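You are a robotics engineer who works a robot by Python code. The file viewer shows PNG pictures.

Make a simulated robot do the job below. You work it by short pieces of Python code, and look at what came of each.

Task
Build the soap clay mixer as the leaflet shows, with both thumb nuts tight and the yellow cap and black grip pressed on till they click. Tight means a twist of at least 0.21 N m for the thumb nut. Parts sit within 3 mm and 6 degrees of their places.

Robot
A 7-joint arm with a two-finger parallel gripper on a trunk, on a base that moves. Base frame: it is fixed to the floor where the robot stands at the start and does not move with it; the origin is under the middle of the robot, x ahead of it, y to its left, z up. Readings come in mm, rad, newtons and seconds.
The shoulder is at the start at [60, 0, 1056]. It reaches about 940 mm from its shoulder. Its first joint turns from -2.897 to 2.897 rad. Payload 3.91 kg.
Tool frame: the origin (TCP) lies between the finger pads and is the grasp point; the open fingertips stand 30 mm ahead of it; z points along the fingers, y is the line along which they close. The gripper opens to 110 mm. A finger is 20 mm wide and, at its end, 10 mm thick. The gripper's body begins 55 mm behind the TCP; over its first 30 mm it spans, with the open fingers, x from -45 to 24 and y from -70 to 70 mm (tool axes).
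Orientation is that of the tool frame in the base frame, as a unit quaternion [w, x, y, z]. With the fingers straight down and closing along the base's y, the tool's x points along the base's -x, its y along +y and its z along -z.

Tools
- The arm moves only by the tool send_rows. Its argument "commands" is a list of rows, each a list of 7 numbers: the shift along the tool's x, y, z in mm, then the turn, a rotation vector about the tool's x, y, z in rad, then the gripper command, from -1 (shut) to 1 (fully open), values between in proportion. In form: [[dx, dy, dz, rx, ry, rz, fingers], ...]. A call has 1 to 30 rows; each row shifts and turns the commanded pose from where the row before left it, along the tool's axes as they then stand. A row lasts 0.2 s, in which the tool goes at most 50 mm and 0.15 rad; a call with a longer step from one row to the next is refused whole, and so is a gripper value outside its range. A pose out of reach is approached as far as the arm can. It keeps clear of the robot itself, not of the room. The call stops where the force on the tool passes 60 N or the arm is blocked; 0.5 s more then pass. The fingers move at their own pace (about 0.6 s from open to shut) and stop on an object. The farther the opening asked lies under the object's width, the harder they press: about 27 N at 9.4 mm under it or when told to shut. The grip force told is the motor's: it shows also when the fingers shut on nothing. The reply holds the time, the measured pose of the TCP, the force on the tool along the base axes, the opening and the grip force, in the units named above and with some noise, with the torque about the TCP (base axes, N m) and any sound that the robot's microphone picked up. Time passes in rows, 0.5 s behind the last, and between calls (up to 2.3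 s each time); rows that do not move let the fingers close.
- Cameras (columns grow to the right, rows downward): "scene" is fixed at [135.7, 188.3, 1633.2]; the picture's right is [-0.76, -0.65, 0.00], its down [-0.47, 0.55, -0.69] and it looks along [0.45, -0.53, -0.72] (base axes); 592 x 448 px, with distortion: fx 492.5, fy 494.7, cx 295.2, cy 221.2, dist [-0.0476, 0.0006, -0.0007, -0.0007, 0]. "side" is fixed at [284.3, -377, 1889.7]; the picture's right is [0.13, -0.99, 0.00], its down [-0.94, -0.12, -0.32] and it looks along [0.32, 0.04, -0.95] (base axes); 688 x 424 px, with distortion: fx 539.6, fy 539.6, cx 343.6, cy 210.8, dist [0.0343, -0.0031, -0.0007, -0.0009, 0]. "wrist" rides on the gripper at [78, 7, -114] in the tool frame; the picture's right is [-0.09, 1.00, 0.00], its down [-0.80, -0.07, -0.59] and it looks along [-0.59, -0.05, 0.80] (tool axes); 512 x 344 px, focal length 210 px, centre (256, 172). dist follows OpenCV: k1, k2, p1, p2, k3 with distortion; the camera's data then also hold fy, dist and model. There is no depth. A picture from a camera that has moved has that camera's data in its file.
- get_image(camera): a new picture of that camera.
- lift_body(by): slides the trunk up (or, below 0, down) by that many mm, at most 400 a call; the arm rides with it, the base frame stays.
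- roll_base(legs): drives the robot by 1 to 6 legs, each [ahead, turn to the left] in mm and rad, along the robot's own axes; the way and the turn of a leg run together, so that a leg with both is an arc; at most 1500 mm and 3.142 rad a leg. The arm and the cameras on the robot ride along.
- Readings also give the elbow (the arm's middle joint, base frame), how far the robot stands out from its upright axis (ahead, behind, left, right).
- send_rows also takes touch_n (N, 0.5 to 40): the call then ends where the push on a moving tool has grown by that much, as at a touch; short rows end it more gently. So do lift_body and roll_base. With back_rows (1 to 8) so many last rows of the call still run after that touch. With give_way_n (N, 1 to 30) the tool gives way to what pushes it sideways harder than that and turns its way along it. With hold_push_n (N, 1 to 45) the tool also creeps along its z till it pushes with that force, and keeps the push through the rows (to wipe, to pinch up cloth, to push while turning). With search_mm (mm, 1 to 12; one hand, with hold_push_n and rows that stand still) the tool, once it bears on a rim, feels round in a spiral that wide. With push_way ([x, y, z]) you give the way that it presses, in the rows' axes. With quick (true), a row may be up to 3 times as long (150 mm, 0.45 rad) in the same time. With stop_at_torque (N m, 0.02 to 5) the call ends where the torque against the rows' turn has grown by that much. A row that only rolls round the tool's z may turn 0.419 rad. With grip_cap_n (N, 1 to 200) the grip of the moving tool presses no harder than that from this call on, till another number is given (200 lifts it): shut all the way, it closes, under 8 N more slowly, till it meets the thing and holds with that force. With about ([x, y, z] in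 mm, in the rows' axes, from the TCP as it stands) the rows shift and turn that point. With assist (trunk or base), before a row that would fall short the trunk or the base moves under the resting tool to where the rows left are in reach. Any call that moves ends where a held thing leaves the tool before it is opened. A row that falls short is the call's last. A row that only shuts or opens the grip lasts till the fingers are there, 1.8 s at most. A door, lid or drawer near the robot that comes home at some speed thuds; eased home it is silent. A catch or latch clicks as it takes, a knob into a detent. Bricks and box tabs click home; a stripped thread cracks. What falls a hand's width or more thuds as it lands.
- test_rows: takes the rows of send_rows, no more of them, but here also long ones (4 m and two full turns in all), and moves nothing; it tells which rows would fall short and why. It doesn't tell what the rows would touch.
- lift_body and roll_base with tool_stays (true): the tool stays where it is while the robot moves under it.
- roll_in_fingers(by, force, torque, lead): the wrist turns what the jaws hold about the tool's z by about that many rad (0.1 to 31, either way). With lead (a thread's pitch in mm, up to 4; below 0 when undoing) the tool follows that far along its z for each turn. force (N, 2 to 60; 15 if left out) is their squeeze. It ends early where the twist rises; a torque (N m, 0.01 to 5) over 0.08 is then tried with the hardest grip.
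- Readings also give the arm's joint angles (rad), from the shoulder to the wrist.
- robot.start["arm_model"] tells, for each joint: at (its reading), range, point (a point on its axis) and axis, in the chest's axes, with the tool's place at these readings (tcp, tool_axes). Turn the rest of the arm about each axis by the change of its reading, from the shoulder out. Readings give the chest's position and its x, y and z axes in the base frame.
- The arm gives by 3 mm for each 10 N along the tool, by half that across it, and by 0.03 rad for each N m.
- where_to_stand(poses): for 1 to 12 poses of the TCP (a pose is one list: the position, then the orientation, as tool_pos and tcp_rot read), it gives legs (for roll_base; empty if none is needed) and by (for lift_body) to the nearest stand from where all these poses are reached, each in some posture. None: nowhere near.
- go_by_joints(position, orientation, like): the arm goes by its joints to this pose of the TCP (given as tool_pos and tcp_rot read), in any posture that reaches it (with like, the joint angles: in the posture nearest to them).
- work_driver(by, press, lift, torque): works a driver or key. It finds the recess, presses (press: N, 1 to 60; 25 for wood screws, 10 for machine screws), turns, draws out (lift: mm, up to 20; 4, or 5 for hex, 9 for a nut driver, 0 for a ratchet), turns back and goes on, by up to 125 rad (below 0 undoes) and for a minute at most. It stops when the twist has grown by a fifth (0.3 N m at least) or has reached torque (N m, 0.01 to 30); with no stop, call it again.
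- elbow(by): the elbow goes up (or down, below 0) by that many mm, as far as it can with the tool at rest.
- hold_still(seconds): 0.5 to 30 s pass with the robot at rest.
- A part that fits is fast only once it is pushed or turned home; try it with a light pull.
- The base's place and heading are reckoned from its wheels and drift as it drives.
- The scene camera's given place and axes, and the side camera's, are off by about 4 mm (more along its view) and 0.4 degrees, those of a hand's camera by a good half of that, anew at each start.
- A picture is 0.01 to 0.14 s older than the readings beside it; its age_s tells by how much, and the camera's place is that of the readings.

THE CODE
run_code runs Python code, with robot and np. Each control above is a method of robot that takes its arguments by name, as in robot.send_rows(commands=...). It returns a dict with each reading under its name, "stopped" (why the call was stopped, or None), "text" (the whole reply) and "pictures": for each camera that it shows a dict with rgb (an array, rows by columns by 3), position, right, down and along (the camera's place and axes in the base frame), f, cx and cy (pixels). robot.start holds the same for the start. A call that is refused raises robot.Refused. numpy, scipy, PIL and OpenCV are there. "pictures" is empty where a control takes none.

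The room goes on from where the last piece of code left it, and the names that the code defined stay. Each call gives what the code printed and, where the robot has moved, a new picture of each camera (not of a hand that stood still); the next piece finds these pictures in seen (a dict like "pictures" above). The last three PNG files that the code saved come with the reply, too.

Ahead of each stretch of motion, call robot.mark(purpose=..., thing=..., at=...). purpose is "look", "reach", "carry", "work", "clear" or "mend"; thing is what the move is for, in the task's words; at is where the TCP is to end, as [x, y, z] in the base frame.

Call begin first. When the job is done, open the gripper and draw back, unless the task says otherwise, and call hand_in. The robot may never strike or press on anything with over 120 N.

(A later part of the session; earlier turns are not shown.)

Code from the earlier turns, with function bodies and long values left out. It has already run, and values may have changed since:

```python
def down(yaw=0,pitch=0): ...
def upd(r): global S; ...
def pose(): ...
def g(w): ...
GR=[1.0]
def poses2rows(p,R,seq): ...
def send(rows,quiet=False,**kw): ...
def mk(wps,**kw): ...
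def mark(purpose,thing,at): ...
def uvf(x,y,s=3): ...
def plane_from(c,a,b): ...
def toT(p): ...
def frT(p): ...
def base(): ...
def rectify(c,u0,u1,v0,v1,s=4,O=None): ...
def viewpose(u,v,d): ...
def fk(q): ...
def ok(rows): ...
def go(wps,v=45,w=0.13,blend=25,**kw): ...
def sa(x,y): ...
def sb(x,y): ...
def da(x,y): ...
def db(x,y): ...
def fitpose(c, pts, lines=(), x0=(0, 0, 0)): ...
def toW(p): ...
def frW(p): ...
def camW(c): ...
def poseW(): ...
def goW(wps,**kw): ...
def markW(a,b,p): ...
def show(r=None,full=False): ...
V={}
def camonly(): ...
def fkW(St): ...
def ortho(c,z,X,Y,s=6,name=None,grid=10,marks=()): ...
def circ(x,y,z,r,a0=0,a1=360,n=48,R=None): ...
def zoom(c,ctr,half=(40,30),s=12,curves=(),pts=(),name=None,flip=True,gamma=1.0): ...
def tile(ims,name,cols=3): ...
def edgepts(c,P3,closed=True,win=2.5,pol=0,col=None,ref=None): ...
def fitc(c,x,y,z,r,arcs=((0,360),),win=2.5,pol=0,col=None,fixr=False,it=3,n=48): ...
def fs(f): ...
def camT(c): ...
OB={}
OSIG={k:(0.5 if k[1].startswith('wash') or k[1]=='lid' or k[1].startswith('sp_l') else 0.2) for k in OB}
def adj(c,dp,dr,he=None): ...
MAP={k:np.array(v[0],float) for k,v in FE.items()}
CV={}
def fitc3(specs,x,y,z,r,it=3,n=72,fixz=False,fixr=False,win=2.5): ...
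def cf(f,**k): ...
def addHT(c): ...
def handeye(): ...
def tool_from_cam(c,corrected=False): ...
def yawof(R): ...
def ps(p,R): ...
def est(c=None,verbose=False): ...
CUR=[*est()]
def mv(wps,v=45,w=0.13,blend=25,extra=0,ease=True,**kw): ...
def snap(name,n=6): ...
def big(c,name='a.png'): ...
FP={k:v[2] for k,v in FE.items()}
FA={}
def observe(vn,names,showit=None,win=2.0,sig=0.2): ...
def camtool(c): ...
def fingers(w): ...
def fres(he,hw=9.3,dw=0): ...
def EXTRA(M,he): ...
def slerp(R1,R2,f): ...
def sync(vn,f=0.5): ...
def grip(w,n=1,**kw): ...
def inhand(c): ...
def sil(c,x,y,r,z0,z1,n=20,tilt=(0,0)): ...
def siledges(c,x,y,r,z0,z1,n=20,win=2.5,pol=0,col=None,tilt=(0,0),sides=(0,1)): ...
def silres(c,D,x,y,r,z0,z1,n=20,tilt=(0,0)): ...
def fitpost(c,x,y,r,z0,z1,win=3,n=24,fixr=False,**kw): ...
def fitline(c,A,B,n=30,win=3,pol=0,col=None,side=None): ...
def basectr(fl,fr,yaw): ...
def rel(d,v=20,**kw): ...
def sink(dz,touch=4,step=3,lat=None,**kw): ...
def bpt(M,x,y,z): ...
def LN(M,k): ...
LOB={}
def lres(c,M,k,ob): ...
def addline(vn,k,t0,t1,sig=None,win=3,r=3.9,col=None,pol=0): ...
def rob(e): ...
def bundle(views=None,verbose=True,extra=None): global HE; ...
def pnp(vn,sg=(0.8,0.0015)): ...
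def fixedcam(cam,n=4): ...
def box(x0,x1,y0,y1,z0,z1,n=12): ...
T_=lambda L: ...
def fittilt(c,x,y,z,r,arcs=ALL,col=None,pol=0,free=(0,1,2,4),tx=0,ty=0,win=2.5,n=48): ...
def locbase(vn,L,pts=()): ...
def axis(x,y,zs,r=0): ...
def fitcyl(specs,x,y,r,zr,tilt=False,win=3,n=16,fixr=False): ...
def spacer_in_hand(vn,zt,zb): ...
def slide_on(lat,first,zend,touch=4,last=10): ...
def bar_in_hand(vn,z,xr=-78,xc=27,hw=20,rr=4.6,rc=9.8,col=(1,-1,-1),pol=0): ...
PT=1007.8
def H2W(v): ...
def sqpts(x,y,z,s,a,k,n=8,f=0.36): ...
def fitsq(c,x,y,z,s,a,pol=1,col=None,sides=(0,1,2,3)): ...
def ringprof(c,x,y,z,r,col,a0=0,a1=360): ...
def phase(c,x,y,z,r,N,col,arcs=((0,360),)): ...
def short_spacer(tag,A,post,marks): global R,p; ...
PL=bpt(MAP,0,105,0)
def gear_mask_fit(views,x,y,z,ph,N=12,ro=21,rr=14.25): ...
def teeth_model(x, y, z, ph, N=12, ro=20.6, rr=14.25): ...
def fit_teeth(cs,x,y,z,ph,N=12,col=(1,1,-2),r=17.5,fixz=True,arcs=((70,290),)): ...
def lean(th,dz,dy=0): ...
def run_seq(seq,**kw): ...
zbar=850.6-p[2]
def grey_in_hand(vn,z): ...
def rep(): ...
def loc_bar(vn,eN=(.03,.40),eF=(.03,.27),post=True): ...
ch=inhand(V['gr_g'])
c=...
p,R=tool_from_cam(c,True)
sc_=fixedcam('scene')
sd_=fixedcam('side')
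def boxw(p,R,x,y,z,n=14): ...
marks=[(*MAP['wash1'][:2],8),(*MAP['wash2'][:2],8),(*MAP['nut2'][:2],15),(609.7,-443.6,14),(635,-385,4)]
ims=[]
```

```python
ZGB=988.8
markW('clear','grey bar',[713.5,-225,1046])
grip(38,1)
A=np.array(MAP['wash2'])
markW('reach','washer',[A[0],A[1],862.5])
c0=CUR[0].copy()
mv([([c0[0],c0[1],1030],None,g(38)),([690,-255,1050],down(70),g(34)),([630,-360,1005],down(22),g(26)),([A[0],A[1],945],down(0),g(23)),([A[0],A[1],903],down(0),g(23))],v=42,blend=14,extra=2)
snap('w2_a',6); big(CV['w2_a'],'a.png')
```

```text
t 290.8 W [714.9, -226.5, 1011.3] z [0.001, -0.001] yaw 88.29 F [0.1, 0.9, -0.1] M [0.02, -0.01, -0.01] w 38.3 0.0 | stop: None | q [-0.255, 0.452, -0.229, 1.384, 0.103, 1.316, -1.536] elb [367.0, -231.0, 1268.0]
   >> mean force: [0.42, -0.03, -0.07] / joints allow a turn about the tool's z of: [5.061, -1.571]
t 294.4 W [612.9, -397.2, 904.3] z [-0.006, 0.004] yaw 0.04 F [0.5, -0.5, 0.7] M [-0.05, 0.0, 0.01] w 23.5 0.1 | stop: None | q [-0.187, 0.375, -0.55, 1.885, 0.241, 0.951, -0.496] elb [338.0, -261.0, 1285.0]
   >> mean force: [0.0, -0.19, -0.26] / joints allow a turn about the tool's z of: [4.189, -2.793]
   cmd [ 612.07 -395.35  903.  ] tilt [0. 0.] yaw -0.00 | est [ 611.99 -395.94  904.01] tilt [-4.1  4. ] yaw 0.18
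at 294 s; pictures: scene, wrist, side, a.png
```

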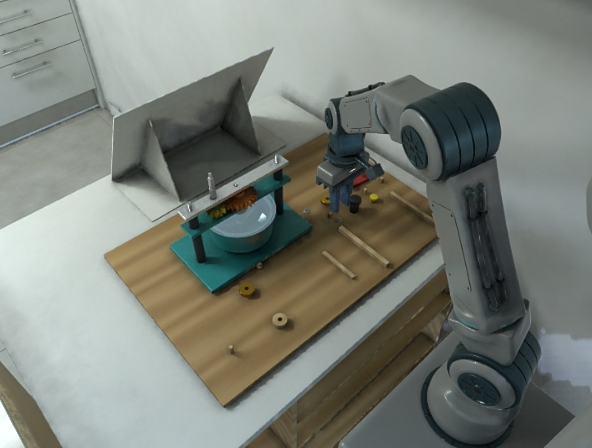

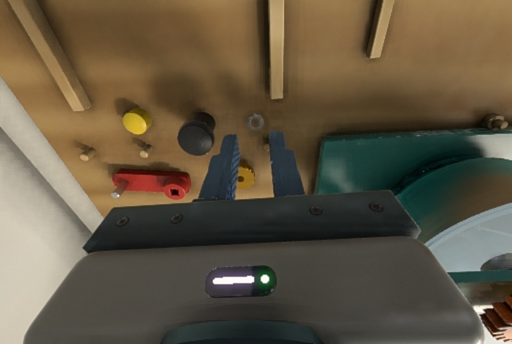

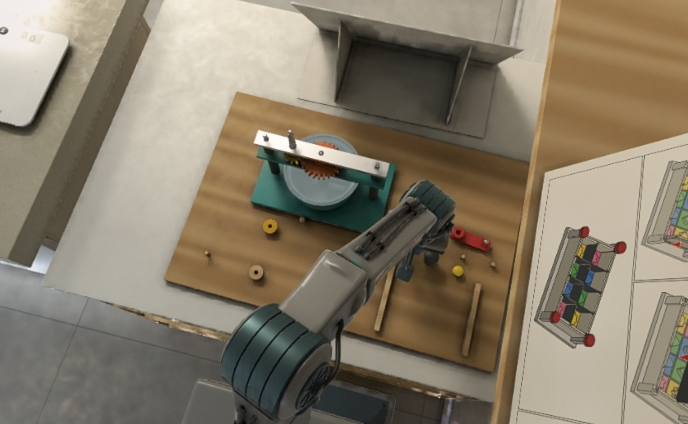

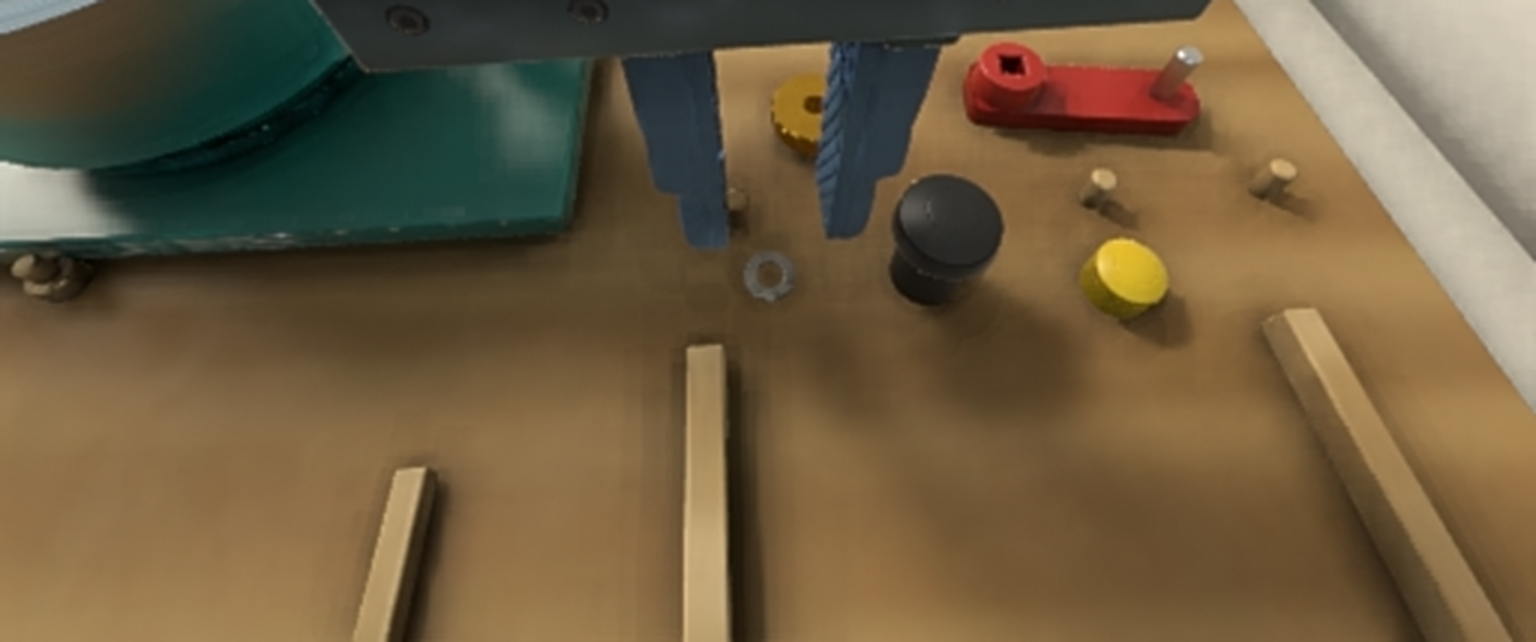

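```python
FP['wash1']=FP['wash2']=(1,-0.2,-1.2)
def washer(c,x,y,z,win=3):
    fo=fitc(c,x,y,z,8,col=(1,0,-1.3),win=win); fi=fitc(c,fo['x'],fo['y'],z,4.2,col=(-1,0,1.3),win=2)
    print('   washer outer',fs(fo),'| inner',fs(fi)); return fo,fi
c=CV['w2_a']; fo,fi=washer(c,A[0],A[1],832)
cv1=addline('w2_a','eN',.03,.4,col=(-1,1,1)); cv2_=addline('w2_a','eR',.03,.25)
OB[('w2_a','wash2')]=(fo['uv']+fi['uv'])/2; OSIG[('w2_a','wash2')]=0.3
c=pnp('w2_a'); p,R=tool_from_cam(c,True); print(ps(p,R))
fo,fi=washer(c,A[0],A[1],832)
fk=fitc(c,609.7,-443.6,866,14,pol=1,arcs=((-90,90),),win=3); print('knob',fs(fk))
zoom(c,(230,125),(55,25),11,curves=[cf(fo),cf(fi),cf(fk)],name='a.png')
```

```text
washer outer x 610.81 y -395.21 z 832.0 r 8.04 rms 0.14 n 48 | inner x 610.90 y -395.29 z 832.0 r 4.17 rms 0.15 n 48
w2_a dv [0.27 0.23 0.76] [-0.5 -0.5  1.5] {'wash2': 0.45} {'eN': 10.32, 'eR': 0.51}
[ 611.49 -395.8   904.  ] tilt [-3.1  3.4] yaw 0.33
   washer outer x 611.54 y -394.97 z 832.0 r 8.07 rms 0.16 n 48 | inner x 611.61 y -395.05 z 832.0 r 4.18 rms 0.15 n 48
knob x 608.93 y -444.15 z 866.0 r 14.38 rms 0.15 n 23
at 294 s; pictures: a.png
```

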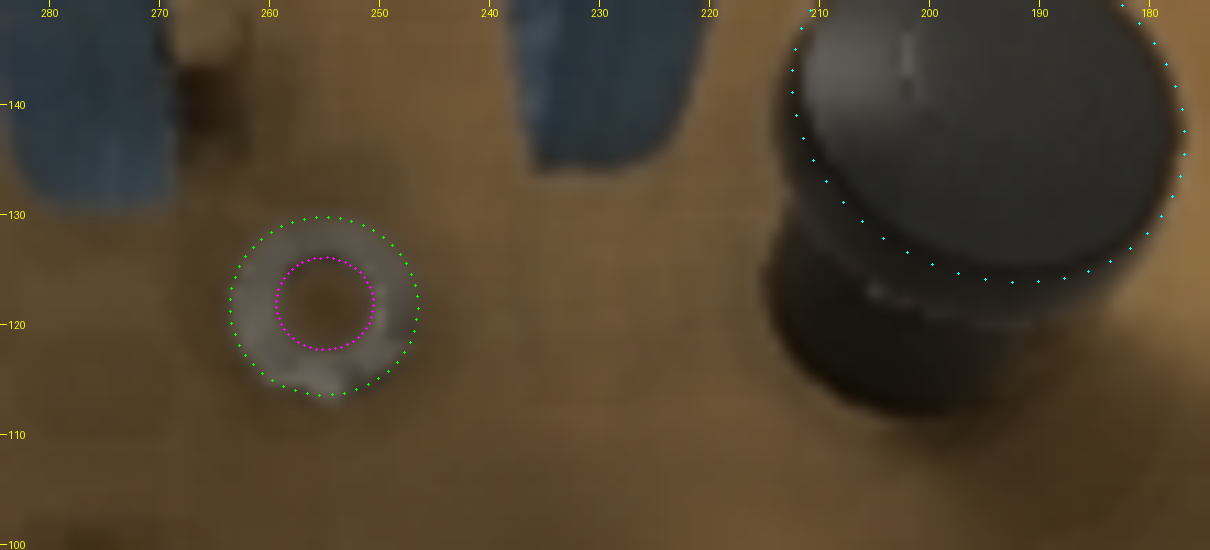

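```python
del LOB[('w2_a','eN')]
CUR[0]=p.copy(); Aw=np.array([fo['x'],fo['y']])
mv([([Aw[0],Aw[1],885],None,g(23)),([Aw[0],Aw[1],867.5],None,g(23))],v=14,blend=4)
r=sink(8,touch=2,step=1.3)
c=snap('w2_b',6); ch=inhand(V['w2_b']); fo,fi=washer(ch,0,0,-30.5)
zoom(ch,(253,140),(30,22),16,curves=[cf(fo),cf(fi)],name='a.png',gamma=0.7)
```

```text
t 295.6 W [612.8, -395.6, 866.5] z [-0.002, 0.004] yaw 0.16 F [-0.2, 0.8, 0.2] M [-0.03, 0.0, -0.01] w 23.5 0.2 | stop: None | q [-0.161, 0.431, -0.52, 1.927, 0.281, 0.86, -0.527] elb [360.0, -260.0, 1273.0]
   >> joints allow a turn about the tool's z of: [4.189, -3.665]
Traceback (most recent call last):
  File "code135", line 3, in <module>
    mv([([Aw[0],Aw[1],885],None,g(23)),([Aw[0],Aw[1],867.5],None,g(23))],v=14,blend=4)
    ~~^^^^^^^^^^^^^^^^^^^^^^^^^^^^^^^^^^^^^^^^^^^^^^^^^^^^^^^^^^^^^^^^^^^^^^^^^^^^^^^^
  File "code32", line 31, in mv
    e=est()
  File "code32", line 16, in est
    L=[poseW(),fkW(S),tool_from_cam(c)]
               ~~~^^^
  File "code28", line 5, in fkW
    p,R,_,_=fk(St['joint angles']); A=np.array(St['chest axes']).T
            ~~^^^^^^^^^^^^^^^^^^^^
TypeError: 'dict' object is not callable
at 296 s; pictures: scene, wrist, side
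```

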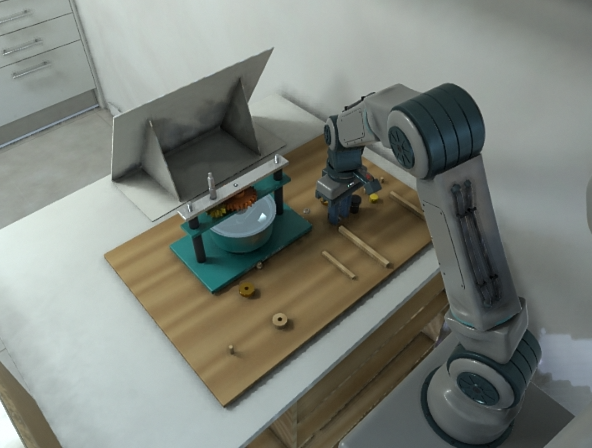

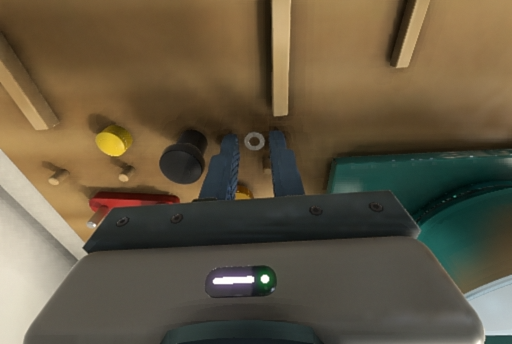

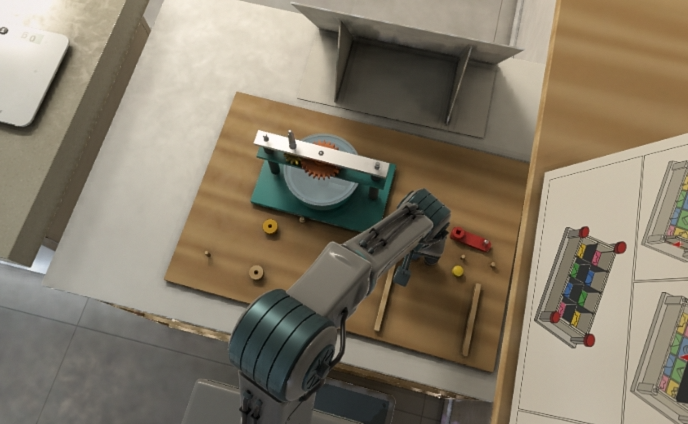

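```python
import linecache,re,ast
srcs={k:''.join(v[2]) for k,v in linecache.cache.items() if k.startswith('code') and len(v)>2}
defs={}
for k in sorted(srcs,key=lambda s:int(s[4:])):
    try: t=ast.parse(srcs[k])
    except Exception: continue
    for n in t.body:
        if isinstance(n,ast.FunctionDef): defs[n.name]=(k,ast.get_source_segment(srcs[k],n))
bad=[n for n in defs if not callable(globals().get(n))]; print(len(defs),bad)
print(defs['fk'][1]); exec(defs['fk'][1],globals())
CUR[0]=np.array([Aw[0],Aw[1],867.5]); print(ps(*est()))
c=snap('w2_b0',4); ch=inhand(V['w2_b0']); fo,fi=washer(ch,0,0,832-866.5)
```

```text
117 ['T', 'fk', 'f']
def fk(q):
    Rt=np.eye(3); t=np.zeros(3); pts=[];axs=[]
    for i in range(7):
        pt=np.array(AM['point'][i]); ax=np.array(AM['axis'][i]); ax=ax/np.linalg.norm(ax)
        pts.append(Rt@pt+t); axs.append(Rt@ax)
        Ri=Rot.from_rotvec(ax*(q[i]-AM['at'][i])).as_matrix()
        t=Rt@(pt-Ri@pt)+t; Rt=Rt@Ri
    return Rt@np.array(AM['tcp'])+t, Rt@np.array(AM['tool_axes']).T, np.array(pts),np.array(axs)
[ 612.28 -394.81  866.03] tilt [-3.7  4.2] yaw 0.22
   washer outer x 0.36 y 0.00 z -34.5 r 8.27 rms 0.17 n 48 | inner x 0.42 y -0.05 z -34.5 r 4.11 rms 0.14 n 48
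at 296 s; pictures: none, as the robot has not moved
```

```python
print(defs['T'][0],[n for n,(k,s) in defs.items() if re.search(r'\bT\(',s) and n!='T'])
r=sink(7,touch=2,step=1.2)
assert r['stopped']
c=snap('w2_b',4); ch=inhand(V['w2_b']); fo,fi=washer(ch,0,0,-30.5)
r=grip(0,1,grip_cap_n=12)
c=snap('w2_c',5); ch=inhand(V['w2_c']); fo,fi=washer(ch,0,0,-30.5)
tile([zoom(inhand(V[v]),(253,142),(26,20),14,gamma=0.7) for v in('w2_b','w2_c')],'a.png',2)
```

```text
code2 []
t 297.3 W [613.1, -395.7, 862.8] z [-0.002, 0.002] yaw 0.16 F [-0.3, -0.4, 1.2] M [0.0, 0.0, -0.01] w 23.5 0.0 | stop: stopped in row 6: the force on the tool changed by as much as was asked; the commanded pose now lies on the row's line, as far along as the tool got | q [-0.159, 0.436, -0.517, 1.932, 0.284, 0.848, -0.531] elb [360.0, -263.0, 1271.0]
   >> joints allow a turn about the tool's z of: [4.189, -3.665] / stopped in row 6: the force on the tool changed by as much as was asked; the commanded pose now lies on the row's line, as far along as the tool got
   cmd [ 611.54 -394.97  860.5 ] tilt [0. 0.] yaw -0.00 | est [ 612.87 -395.04  862.39] tilt [-2.6  2.8] yaw 0.23
   washer outer x 0.31 y -0.33 z -30.5 r 8.20 rms 0.12 n 48 | inner x 0.23 y -0.35 z -30.5 r 4.11 rms 0.14 n 48
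t 298.1 W [613.2, -395.7, 862.8] z [-0.004, 0.004] yaw -0.19 F [0.0, 0.1, -0.4] M [0.0, 0.01, 0.0] w 14.4 8.0 | stop: None | q [-0.159, 0.436, -0.517, 1.932, 0.286, 0.848, -0.524] elb [360.0, -263.0, 1271.0]
   >> mean force: [0.05, -0.01, 0.23] / joints allow a turn about the tool's z of: [4.189, -3.665]
   washer outer x -1.05 y -0.26 z -30.5 r 6.28 rms 0.30 n 19 | inner x -3.29 y -0.45 z -30.5 r 4.08 rms 0.17 n 48
at 298 s; pictures: scene, wrist, side, a.png
```

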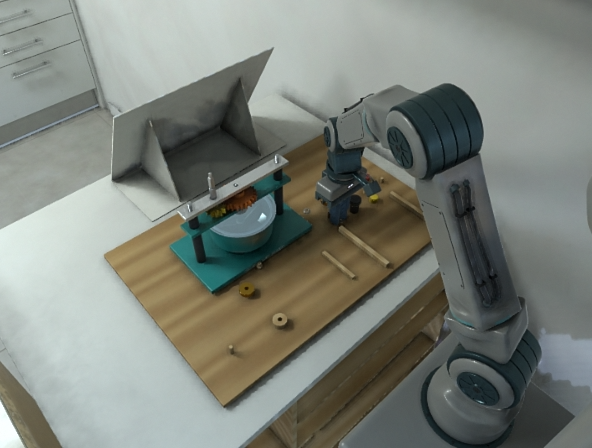

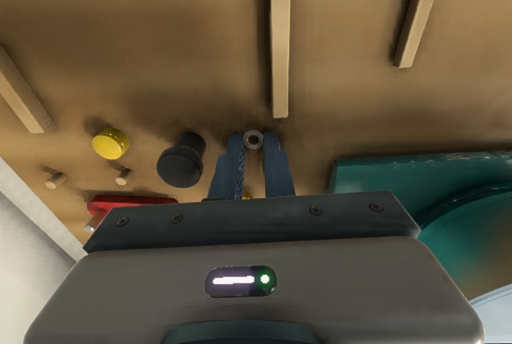

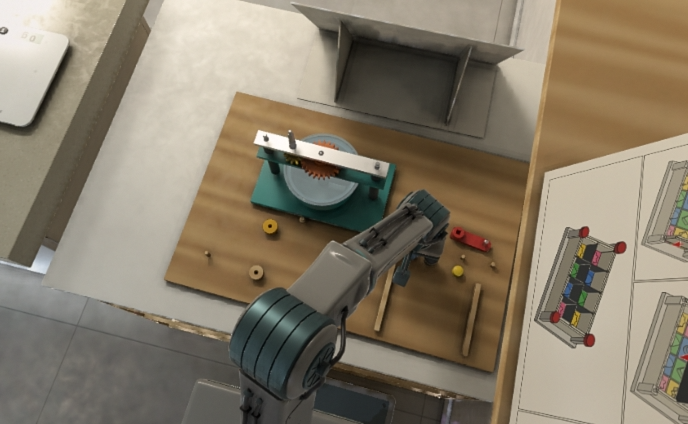

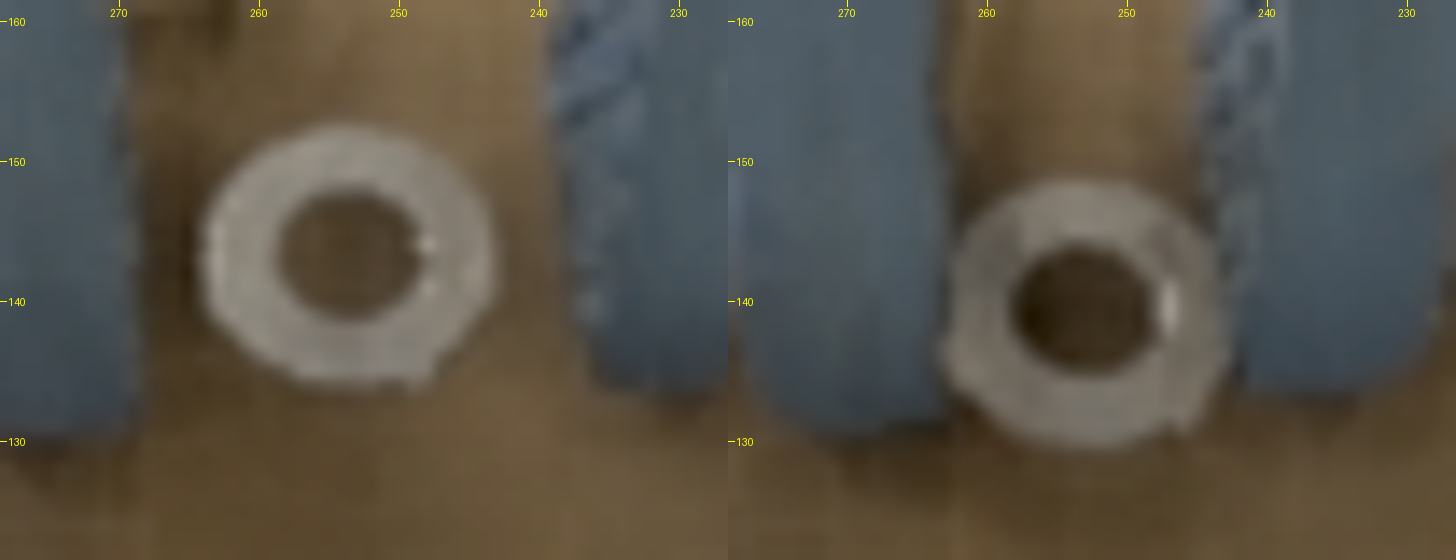

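```python
markW('carry','washer',[PL[0]+3.3,PL[1],1021])
r=rel([0,0,9],v=5,extra=1)
c=snap('w2_d',5); ch=inhand(V['w2_d']); fo,fi=washer(ch,-3.3,-0.4,-30.5)
tile([zoom(inhand(V[v]),(253,142),(26,20),14,gamma=0.7) for v in('w2_c','w2_d')],'a.png',2)
```

```text
t 299.0 W [612.7, -394.6, 870.2] z [-0.002, 0.004] yaw -0.19 F [0.0, 0.2, -0.5] M [0.01, -0.0, 0.0] w 14.4 10.9 | stop: None | q [-0.164, 0.424, -0.522, 1.923, 0.276, 0.867, -0.515] elb [356.0, -261.0, 1276.0]
   >> joints allow a turn about the tool's z of: [4.189, -3.665]
   cmd [ 612.87 -395.04  871.39] tilt [-2.6  2.8] yaw 0.23 | est [ 612.48 -394.33  870.33] tilt [-1.8  3.5] yaw -0.17
   washer outer x -3.46 y -0.62 z -30.5 r 8.25 rms 0.14 n 26 | inner x -3.49 y -0.35 z -30.5 r 4.08 rms 0.14 n 48
at 299 s; pictures: scene, wrist, side, a.png
```

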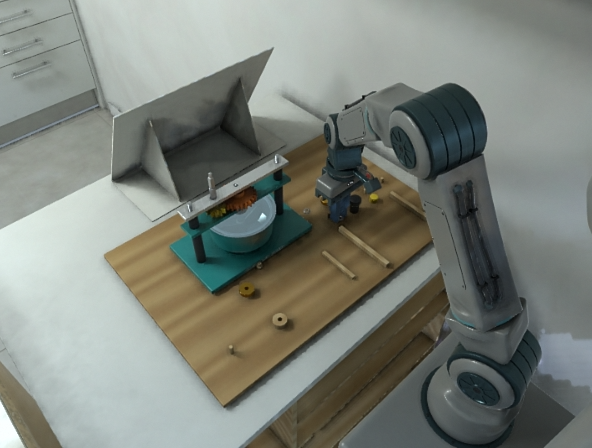

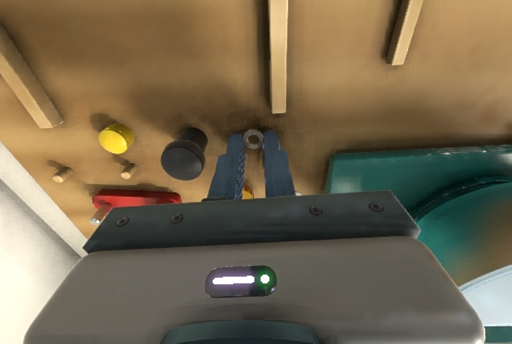

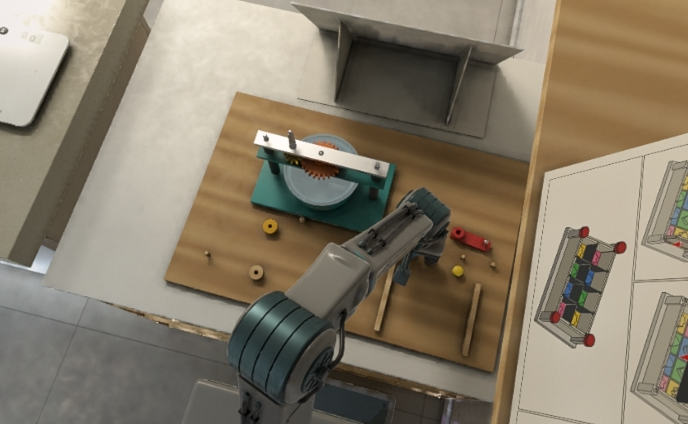

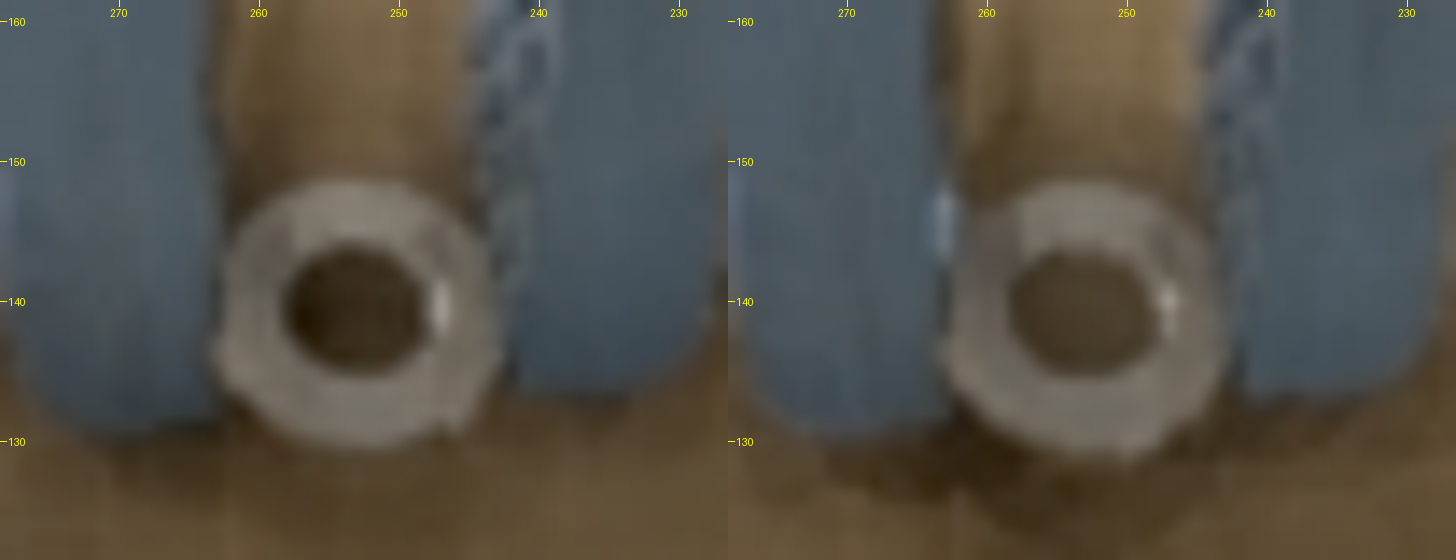

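```python
wh=np.array([fi['x'],fi['y'],-31.0]); T_=PL[:2]-wh[:2]
c0=CUR[0].copy(); R0=down(0)
mv([([c0[0]+1,c0[1]+2,915],R0),([635,-310,1010],R0),([672,-150,1052],R0),([T_[0]-10,T_[1],1053],R0),([T_[0],T_[1],1052],R0),([T_[0],T_[1],1044],R0)],v=40,blend=14,extra=2)
c=snap('w2_e',6); big(c,'a.png'); ch=inhand(V['w2_e']); zoom(ch,(253,135),(26,26),16,name='b.png',gamma=0.8)
```

```text
t 302.2 W [722.8, -93.9, 1042.4] z [0.004, -0.004] yaw -0.19 F [0.2, -0.2, -0.2] M [-0.01, 0.01, 0.01] w 14.4 10.8 | stop: None | q [-0.56, 0.564, -0.407, 1.141, 0.211, 1.471, 0.178] elb [375.0, -162.0, 1245.0]
   >> mean force: [0.02, 0.24, 0.0] / joints allow a turn about the tool's z of: [3.142, -3.491]
   cmd [ 720.99  -93.72 1044.  ] tilt [0. 0.] yaw -0.00 | est [ 722.33  -93.99 1043.1 ] tilt [ 4.3 -3.4] yaw -0.24
at 302 s; pictures: scene, wrist, side, a.png, b.png
```

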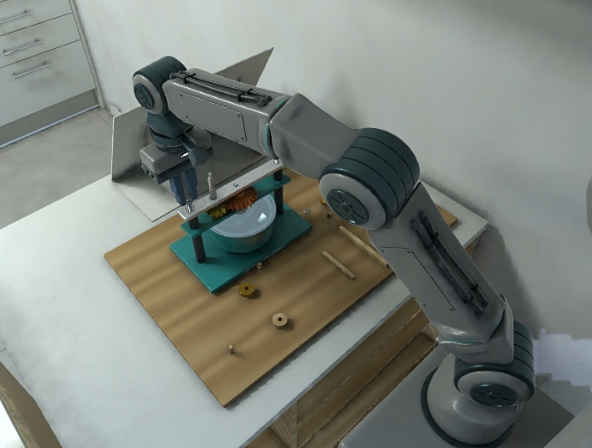

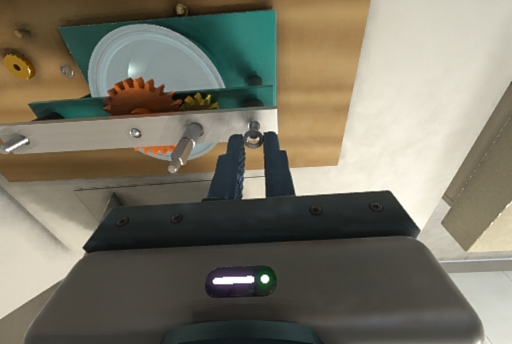

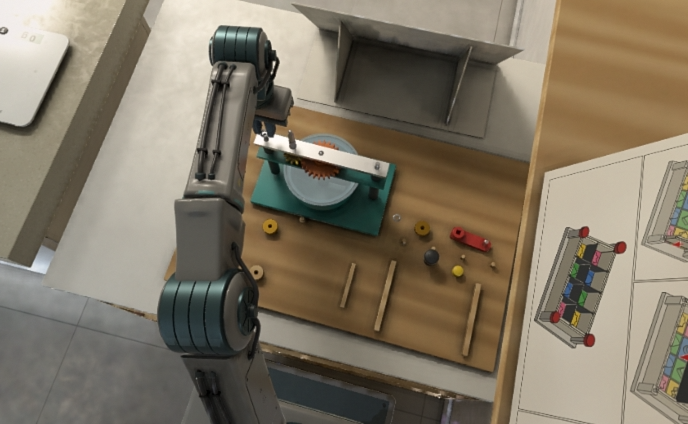

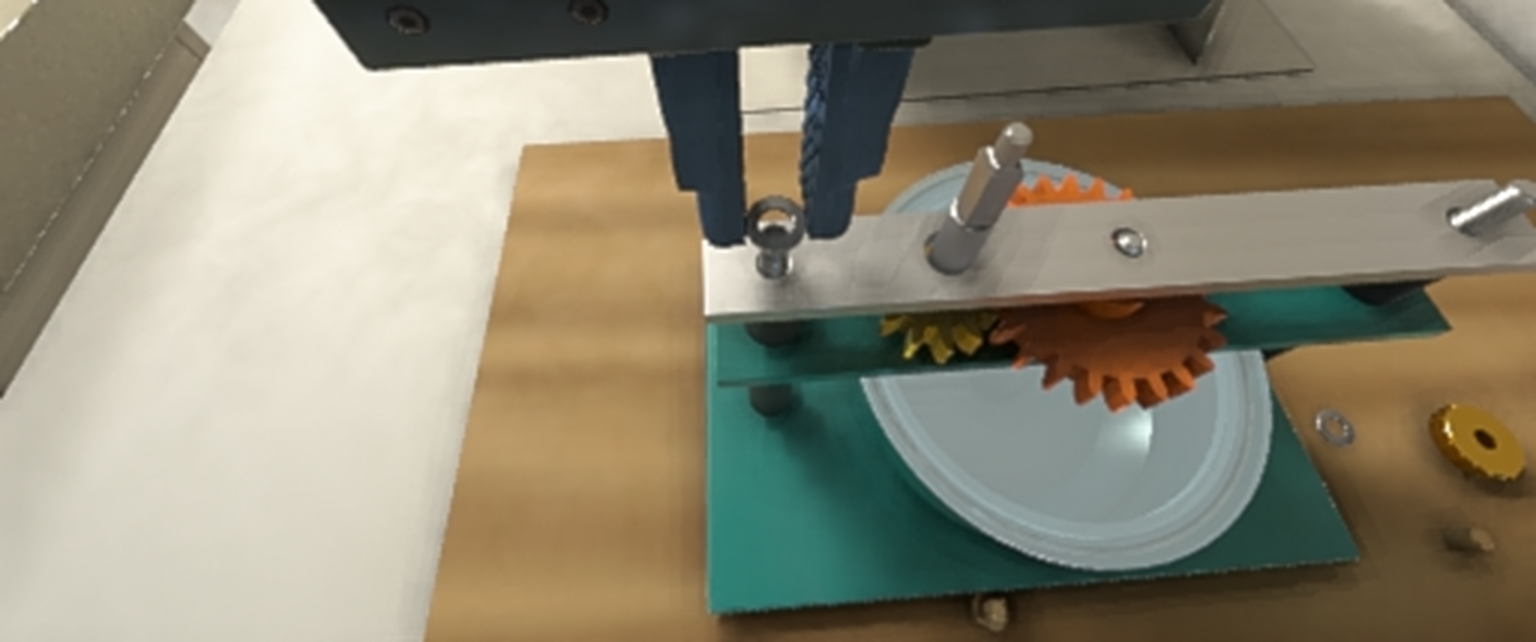

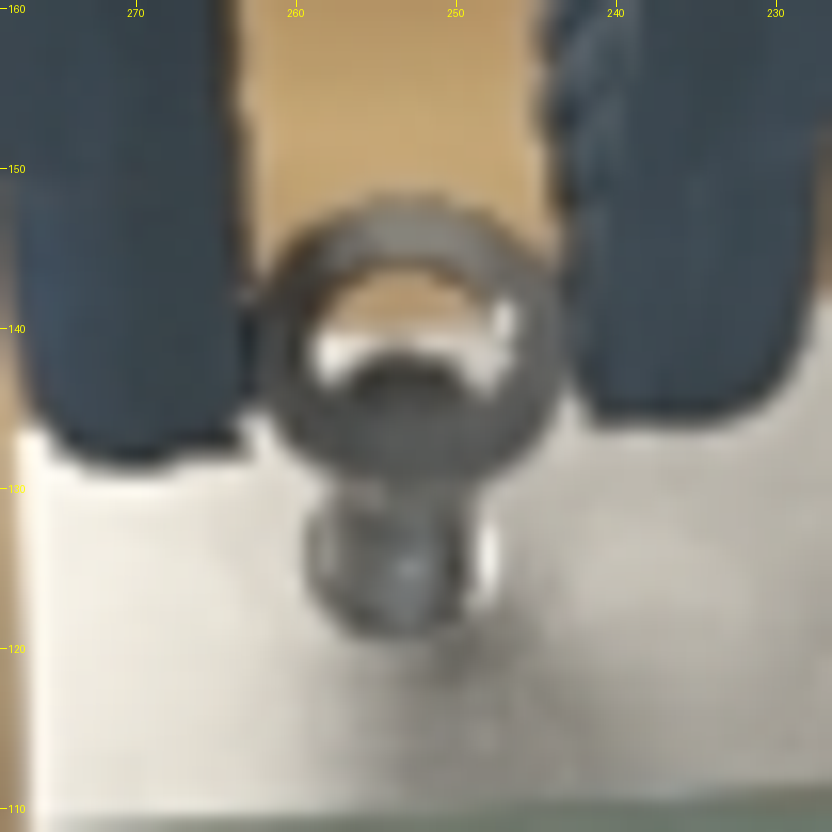

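```python
del FA['postR']
c,cvs=locbase('w2_e',[('eN',.02,.97),('eR',.03,.3),('eL',.03,.35)],['nut2','wash1'])
p,R=tool_from_cam(c,True)
fi2=fitc(ch,wh[0],wh[1],-30.5,4.1,arcs=((-80,80),),pol=-1,fixr=True); fo2=fitc(ch,wh[0],wh[1],-30.7,8.1,arcs=((-50,50),(110,145),(215,250)),pol=1,fixr=True); print(fs(fi2),'|',fs(fo2),wh)
print('washer',H2W(wh),'post',PL)
fh=fitc(c,PL[0],PL[1],ZGB,4.5,arcs=((100,260),),pol=1,fixr=True); print('bar hole',fs(fh))
ft_=fitc(c,PL[0],PL[1],PT-1,3.7,arcs=((-50,50),),pol=1,fixr=True); print('post top',fs(ft_))
zoom(c,(253,135),(20,20),20,curves=[circ(PL[0],PL[1],PT-1,3.9,0,360,24),circ(PL[0],PL[1],ZGB,4.5,0,360,24),circ(*H2W(wh),4.2,0,360,24)],name='a.png',gamma=0.8)
# remember landmarks of the finished frame
fC=fitc(c,715,-199,ZGB,4.5,pol=1); fP=fitc(c,716.5,-145.3,ZGB,6.7,arcs=((60,250),),pol=1,fixr=True); print(fs(fC),'|',fs(fP))
```

```text
w2_e dv [ 0.01  0.44 -0.44] [0.9 0.1 0.6] {'nut2': 0.03, 'wash1': 0.27} {'eN': 0.14, 'eR': 0.29, 'eL': 0.29}
tool [ 722.05  -94.14 1042.65] tilt [ 3.1 -3. ] yaw -0.21
x -3.87 y -0.16 z -30.5 r 4.10 rms 0.14 n 20 | x -3.37 y -0.54 z -30.7 r 8.10 rms 0.19 n 23 [ -3.488  -0.35  -31.   ]
washer [ 718.655  -94.571 1011.638] post [717.499 -94.074 845.058]
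bar hole x 717.69 y -94.00 z 988.8 r 4.50 rms 0.13 n 21
post top x 717.33 y -94.38 z 1006.8 r 3.70 rms 0.15 n 13
x 715.22 y -199.24 z 988.8 r 4.70 rms 0.19 n 48 | x 716.39 y -145.24 z 988.8 r 6.70 rms 0.10 n 25
at 302 s; pictures: a.png
```

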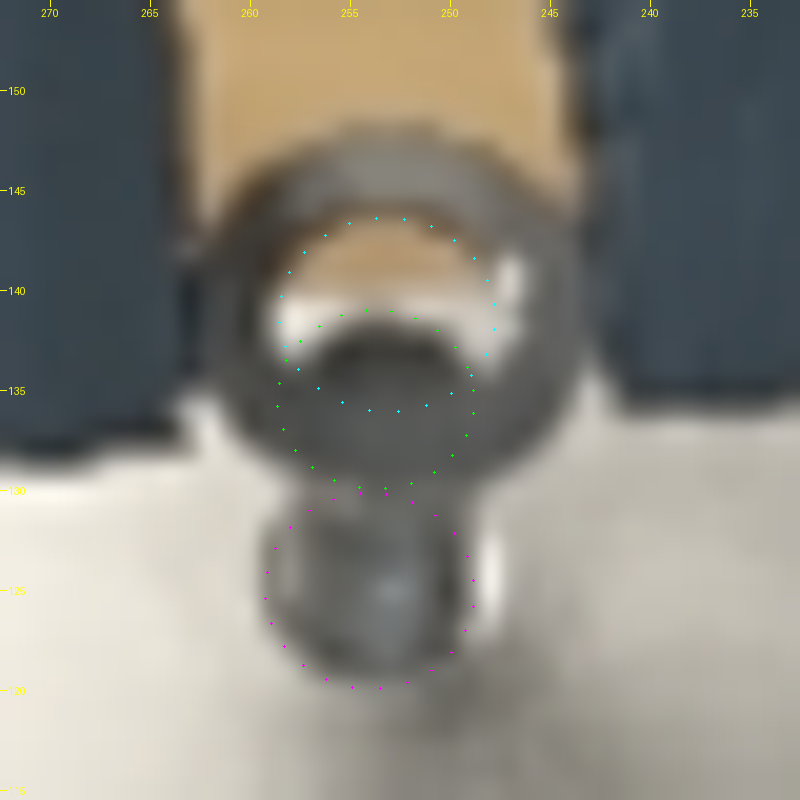

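```python
CUR[0]=p.copy(); tgt=np.array([717.45,-94.2]); d=tgt-H2W(wh)[:2]
r=send(poses2rows(CUR[0],CUR[1],[(p+[d[0],d[1],-1.0],CUR[1],GR[0])]*2)); CUR[0]=p+[d[0],d[1],-1.0]
c=snap('w2_f',6); c,cvs=locbase('w2_f',[('eN',.02,.97),('eR',.03,.3),('eL',.03,.35)],['nut2','wash1'])
p,R=tool_from_cam(c,True); print('washer',H2W(wh),'post',tgt)
fh=fitc(c,PL[0],PL[1],ZGB,4.5,arcs=((100,260),),pol=1,fixr=True); print('bar hole',fs(fh))
zoom(c,(253,135),(20,20),20,curves=[circ(PL[0],PL[1],PT-1,3.9,0,360,24),circ(PL[0],PL[1],ZGB,4.5,0,360,24),circ(*H2W(wh),4.2,0,360,24)],name='a.png',gamma=0.8)
```

```text
t 303.1 W [721.6, -92.6, 1042.3] z [0.004, -0.004] yaw -0.19 F [0.3, -0.5, 0.3] M [0.05, 0.01, -0.01] w 14.4 10.1 | stop: None | q [-0.564, 0.562, -0.407, 1.148, 0.209, 1.468, 0.18] elb [375.0, -162.0, 1245.0]
   >> joints allow a turn about the tool's z of: [3.142, -3.491]
w2_f dv [ 0.3  -0.55  0.04] [-0.6 -0.3  1.1] {'nut2': 0.08, 'wash1': 0.83} {'eN': 0.18, 'eR': 0.24, 'eL': 0.21}
tool [ 720.98  -93.54 1041.54] tilt [ 4.2 -3.7] yaw -0.22
washer [ 717.618  -93.987 1010.528] post [717.45 -94.2 ]
bar hole x 717.17 y -94.35 z 988.8 r 4.50 rms 0.15 n 21
at 303 s; pictures: scene, wrist, side, a.png
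```

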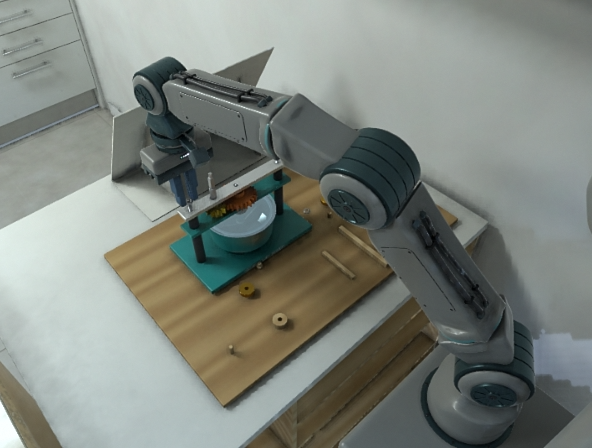

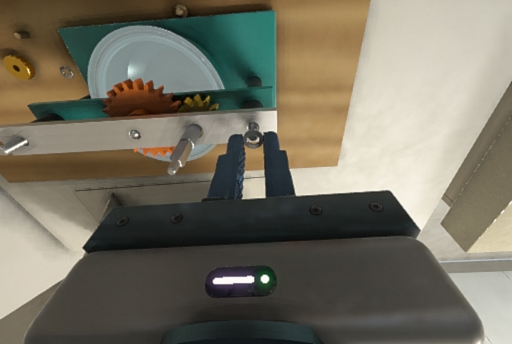

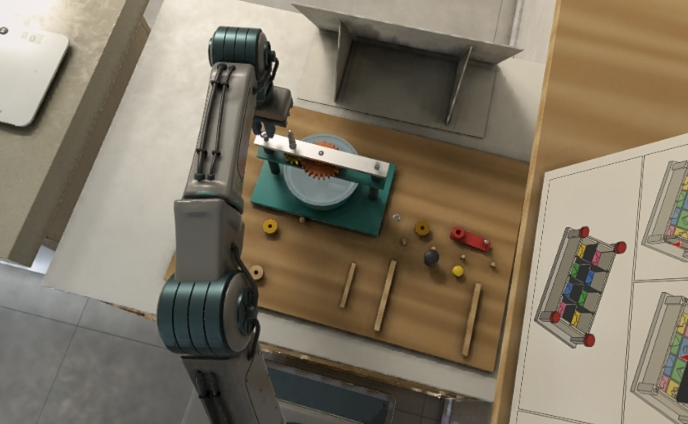

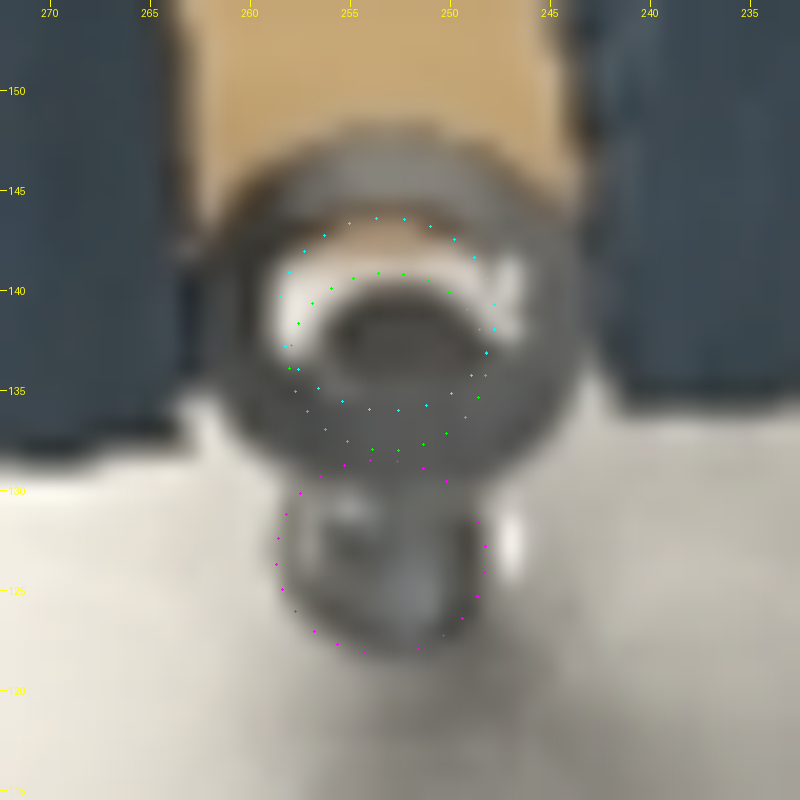

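```python
CUR[0]=p.copy()
r=sink(8,touch=2,step=2,lat=[-0.2,-0.2])
c=snap('w2_g',4); zoom(c,(253,138),(22,20),18,name='a.png',gamma=0.8)
```

```text
t 304.6 W [722.3, -93.8, 1038.9] z [0.004, -0.004] yaw -0.19 F [0.3, -0.3, 0.1] M [0.01, -0.0, -0.01] w 14.4 10.6 | stop: stopped in row 5: the force on the tool changed by as much as was asked; the commanded pose now lies on the row's line, as far along as the tool got | q [-0.564, 0.56, -0.405, 1.161, 0.209, 1.457, 0.18] elb [375.0, -162.0, 1245.0]
   >> joints allow a turn about the tool's z of: [3.142, -3.491] / stopped in row 5: the force on the tool changed by as much as was asked; the commanded pose now lies on the row's line, as far along as the tool got
   cmd [ 720.78  -93.74 1033.54] tilt [0. 0.] yaw -0.00 | est [ 721.09  -93.33 1039.16] tilt [ 3.9 -3. ] yaw -0.24
at 305 s; pictures: scene, wrist, side, a.png
```

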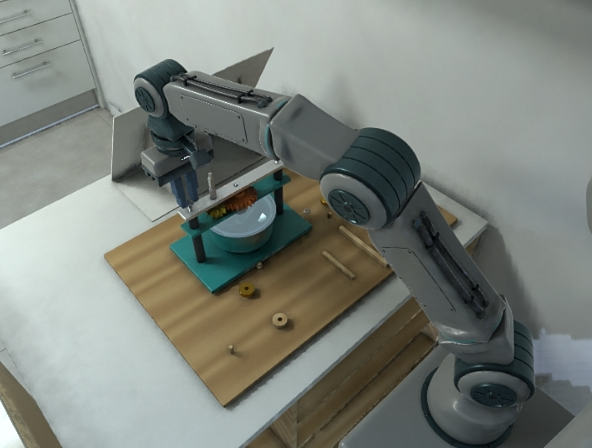

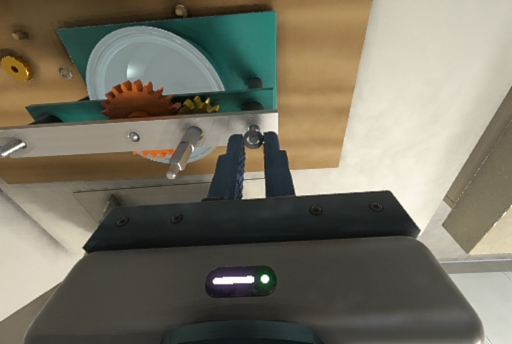

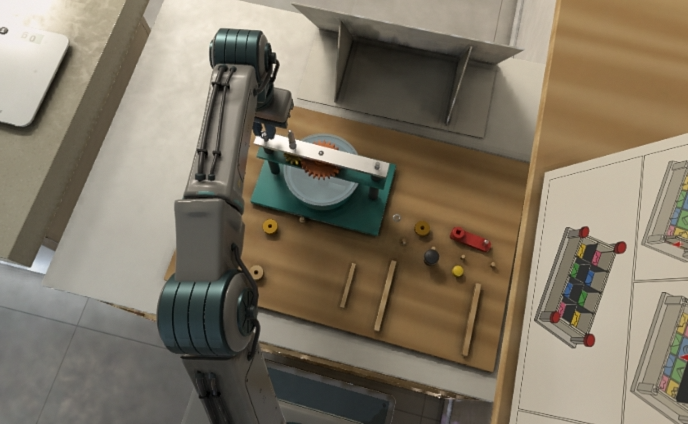

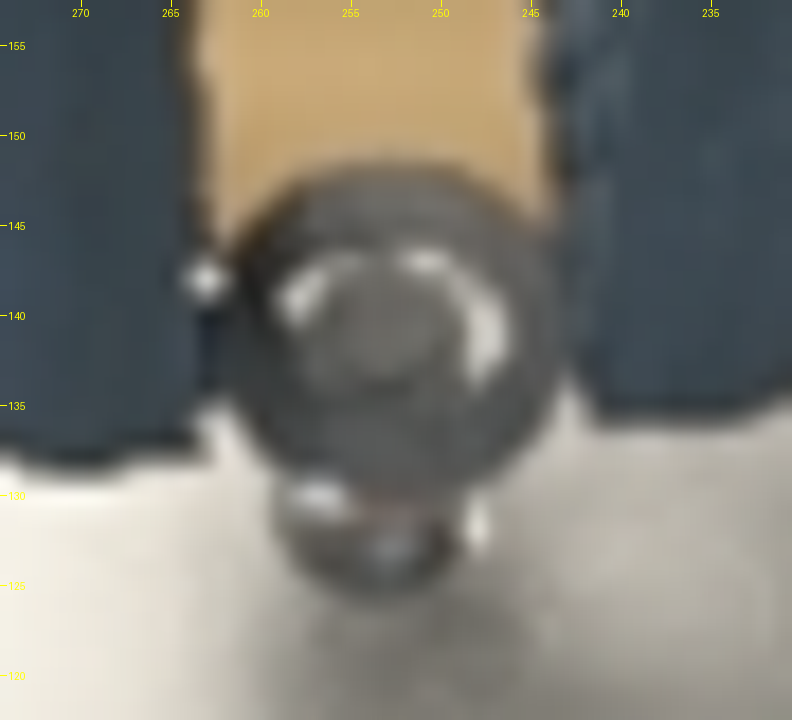

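```python
c=snap('w2_g',8); c,cvs=locbase('w2_g',[('eN',.02,.97),('eR',.03,.3),('eL',.03,.35)],['nut2','wash1'])
p,R=tool_from_cam(c,True); print('washer',H2W(wh),'post',tgt)
fh=fitc(c,PL[0],PL[1],ZGB,4.5,arcs=((100,260),),pol=1,fixr=True); print('bar hole',fs(fh))
fC=fitc(c,715,-199,ZGB,4.5,pol=1); fP=fitc(c,716.5,-145.3,ZGB,6.7,arcs=((60,250),),pol=1,fixr=True); print(fs(fC),'|',fs(fP))
ch=inhand(V['w2_g']); fo2=fitc(ch,wh[0],wh[1],-30.7,8.1,arcs=((-50,50),(110,145),(215,250)),pol=1,fixr=True); print(fs(fo2))
im=c['rgb'].astype(float); z_=dict(c); z_['rgb']=np.clip((im-40)*2.6,0,255).astype(np.uint8)
tile([zoom(z_,(253,137),(14,14),26),zoom(z_,(253,137),(14,14),26,curves=[circ(PL[0],PL[1],PT,2.8,0,360,24),circ(PL[0],PL[1],ZGB,4.5,0,360,24),circ(*H2W(wh+[0,0,.6]),4.2,0,360,24)])],'a.png',2)
```

```text
w2_g dv [-0.27 -0.28 -0.52] [0.3 0.4 0.1] {'nut2': 0.09, 'wash1': 0.59} {'eN': 0.06, 'eR': 0.24, 'eL': 0.46}
tool [ 720.42  -93.94 1039.02] tilt [ 3.8 -1.8] yaw -0.22
washer [ 717.049  -94.33  1008.006] post [717.45 -94.2 ]
bar hole x 717.81 y -94.09 z 988.8 r 4.50 rms 0.13 n 21
x 715.33 y -199.47 z 988.8 r 4.62 rms 0.21 n 48 | x 716.49 y -145.51 z 988.8 r 6.70 rms 0.18 n 23
x -3.07 y -0.74 z -30.7 r 8.10 rms 0.14 n 23
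at 305 s; pictures: a.png
```

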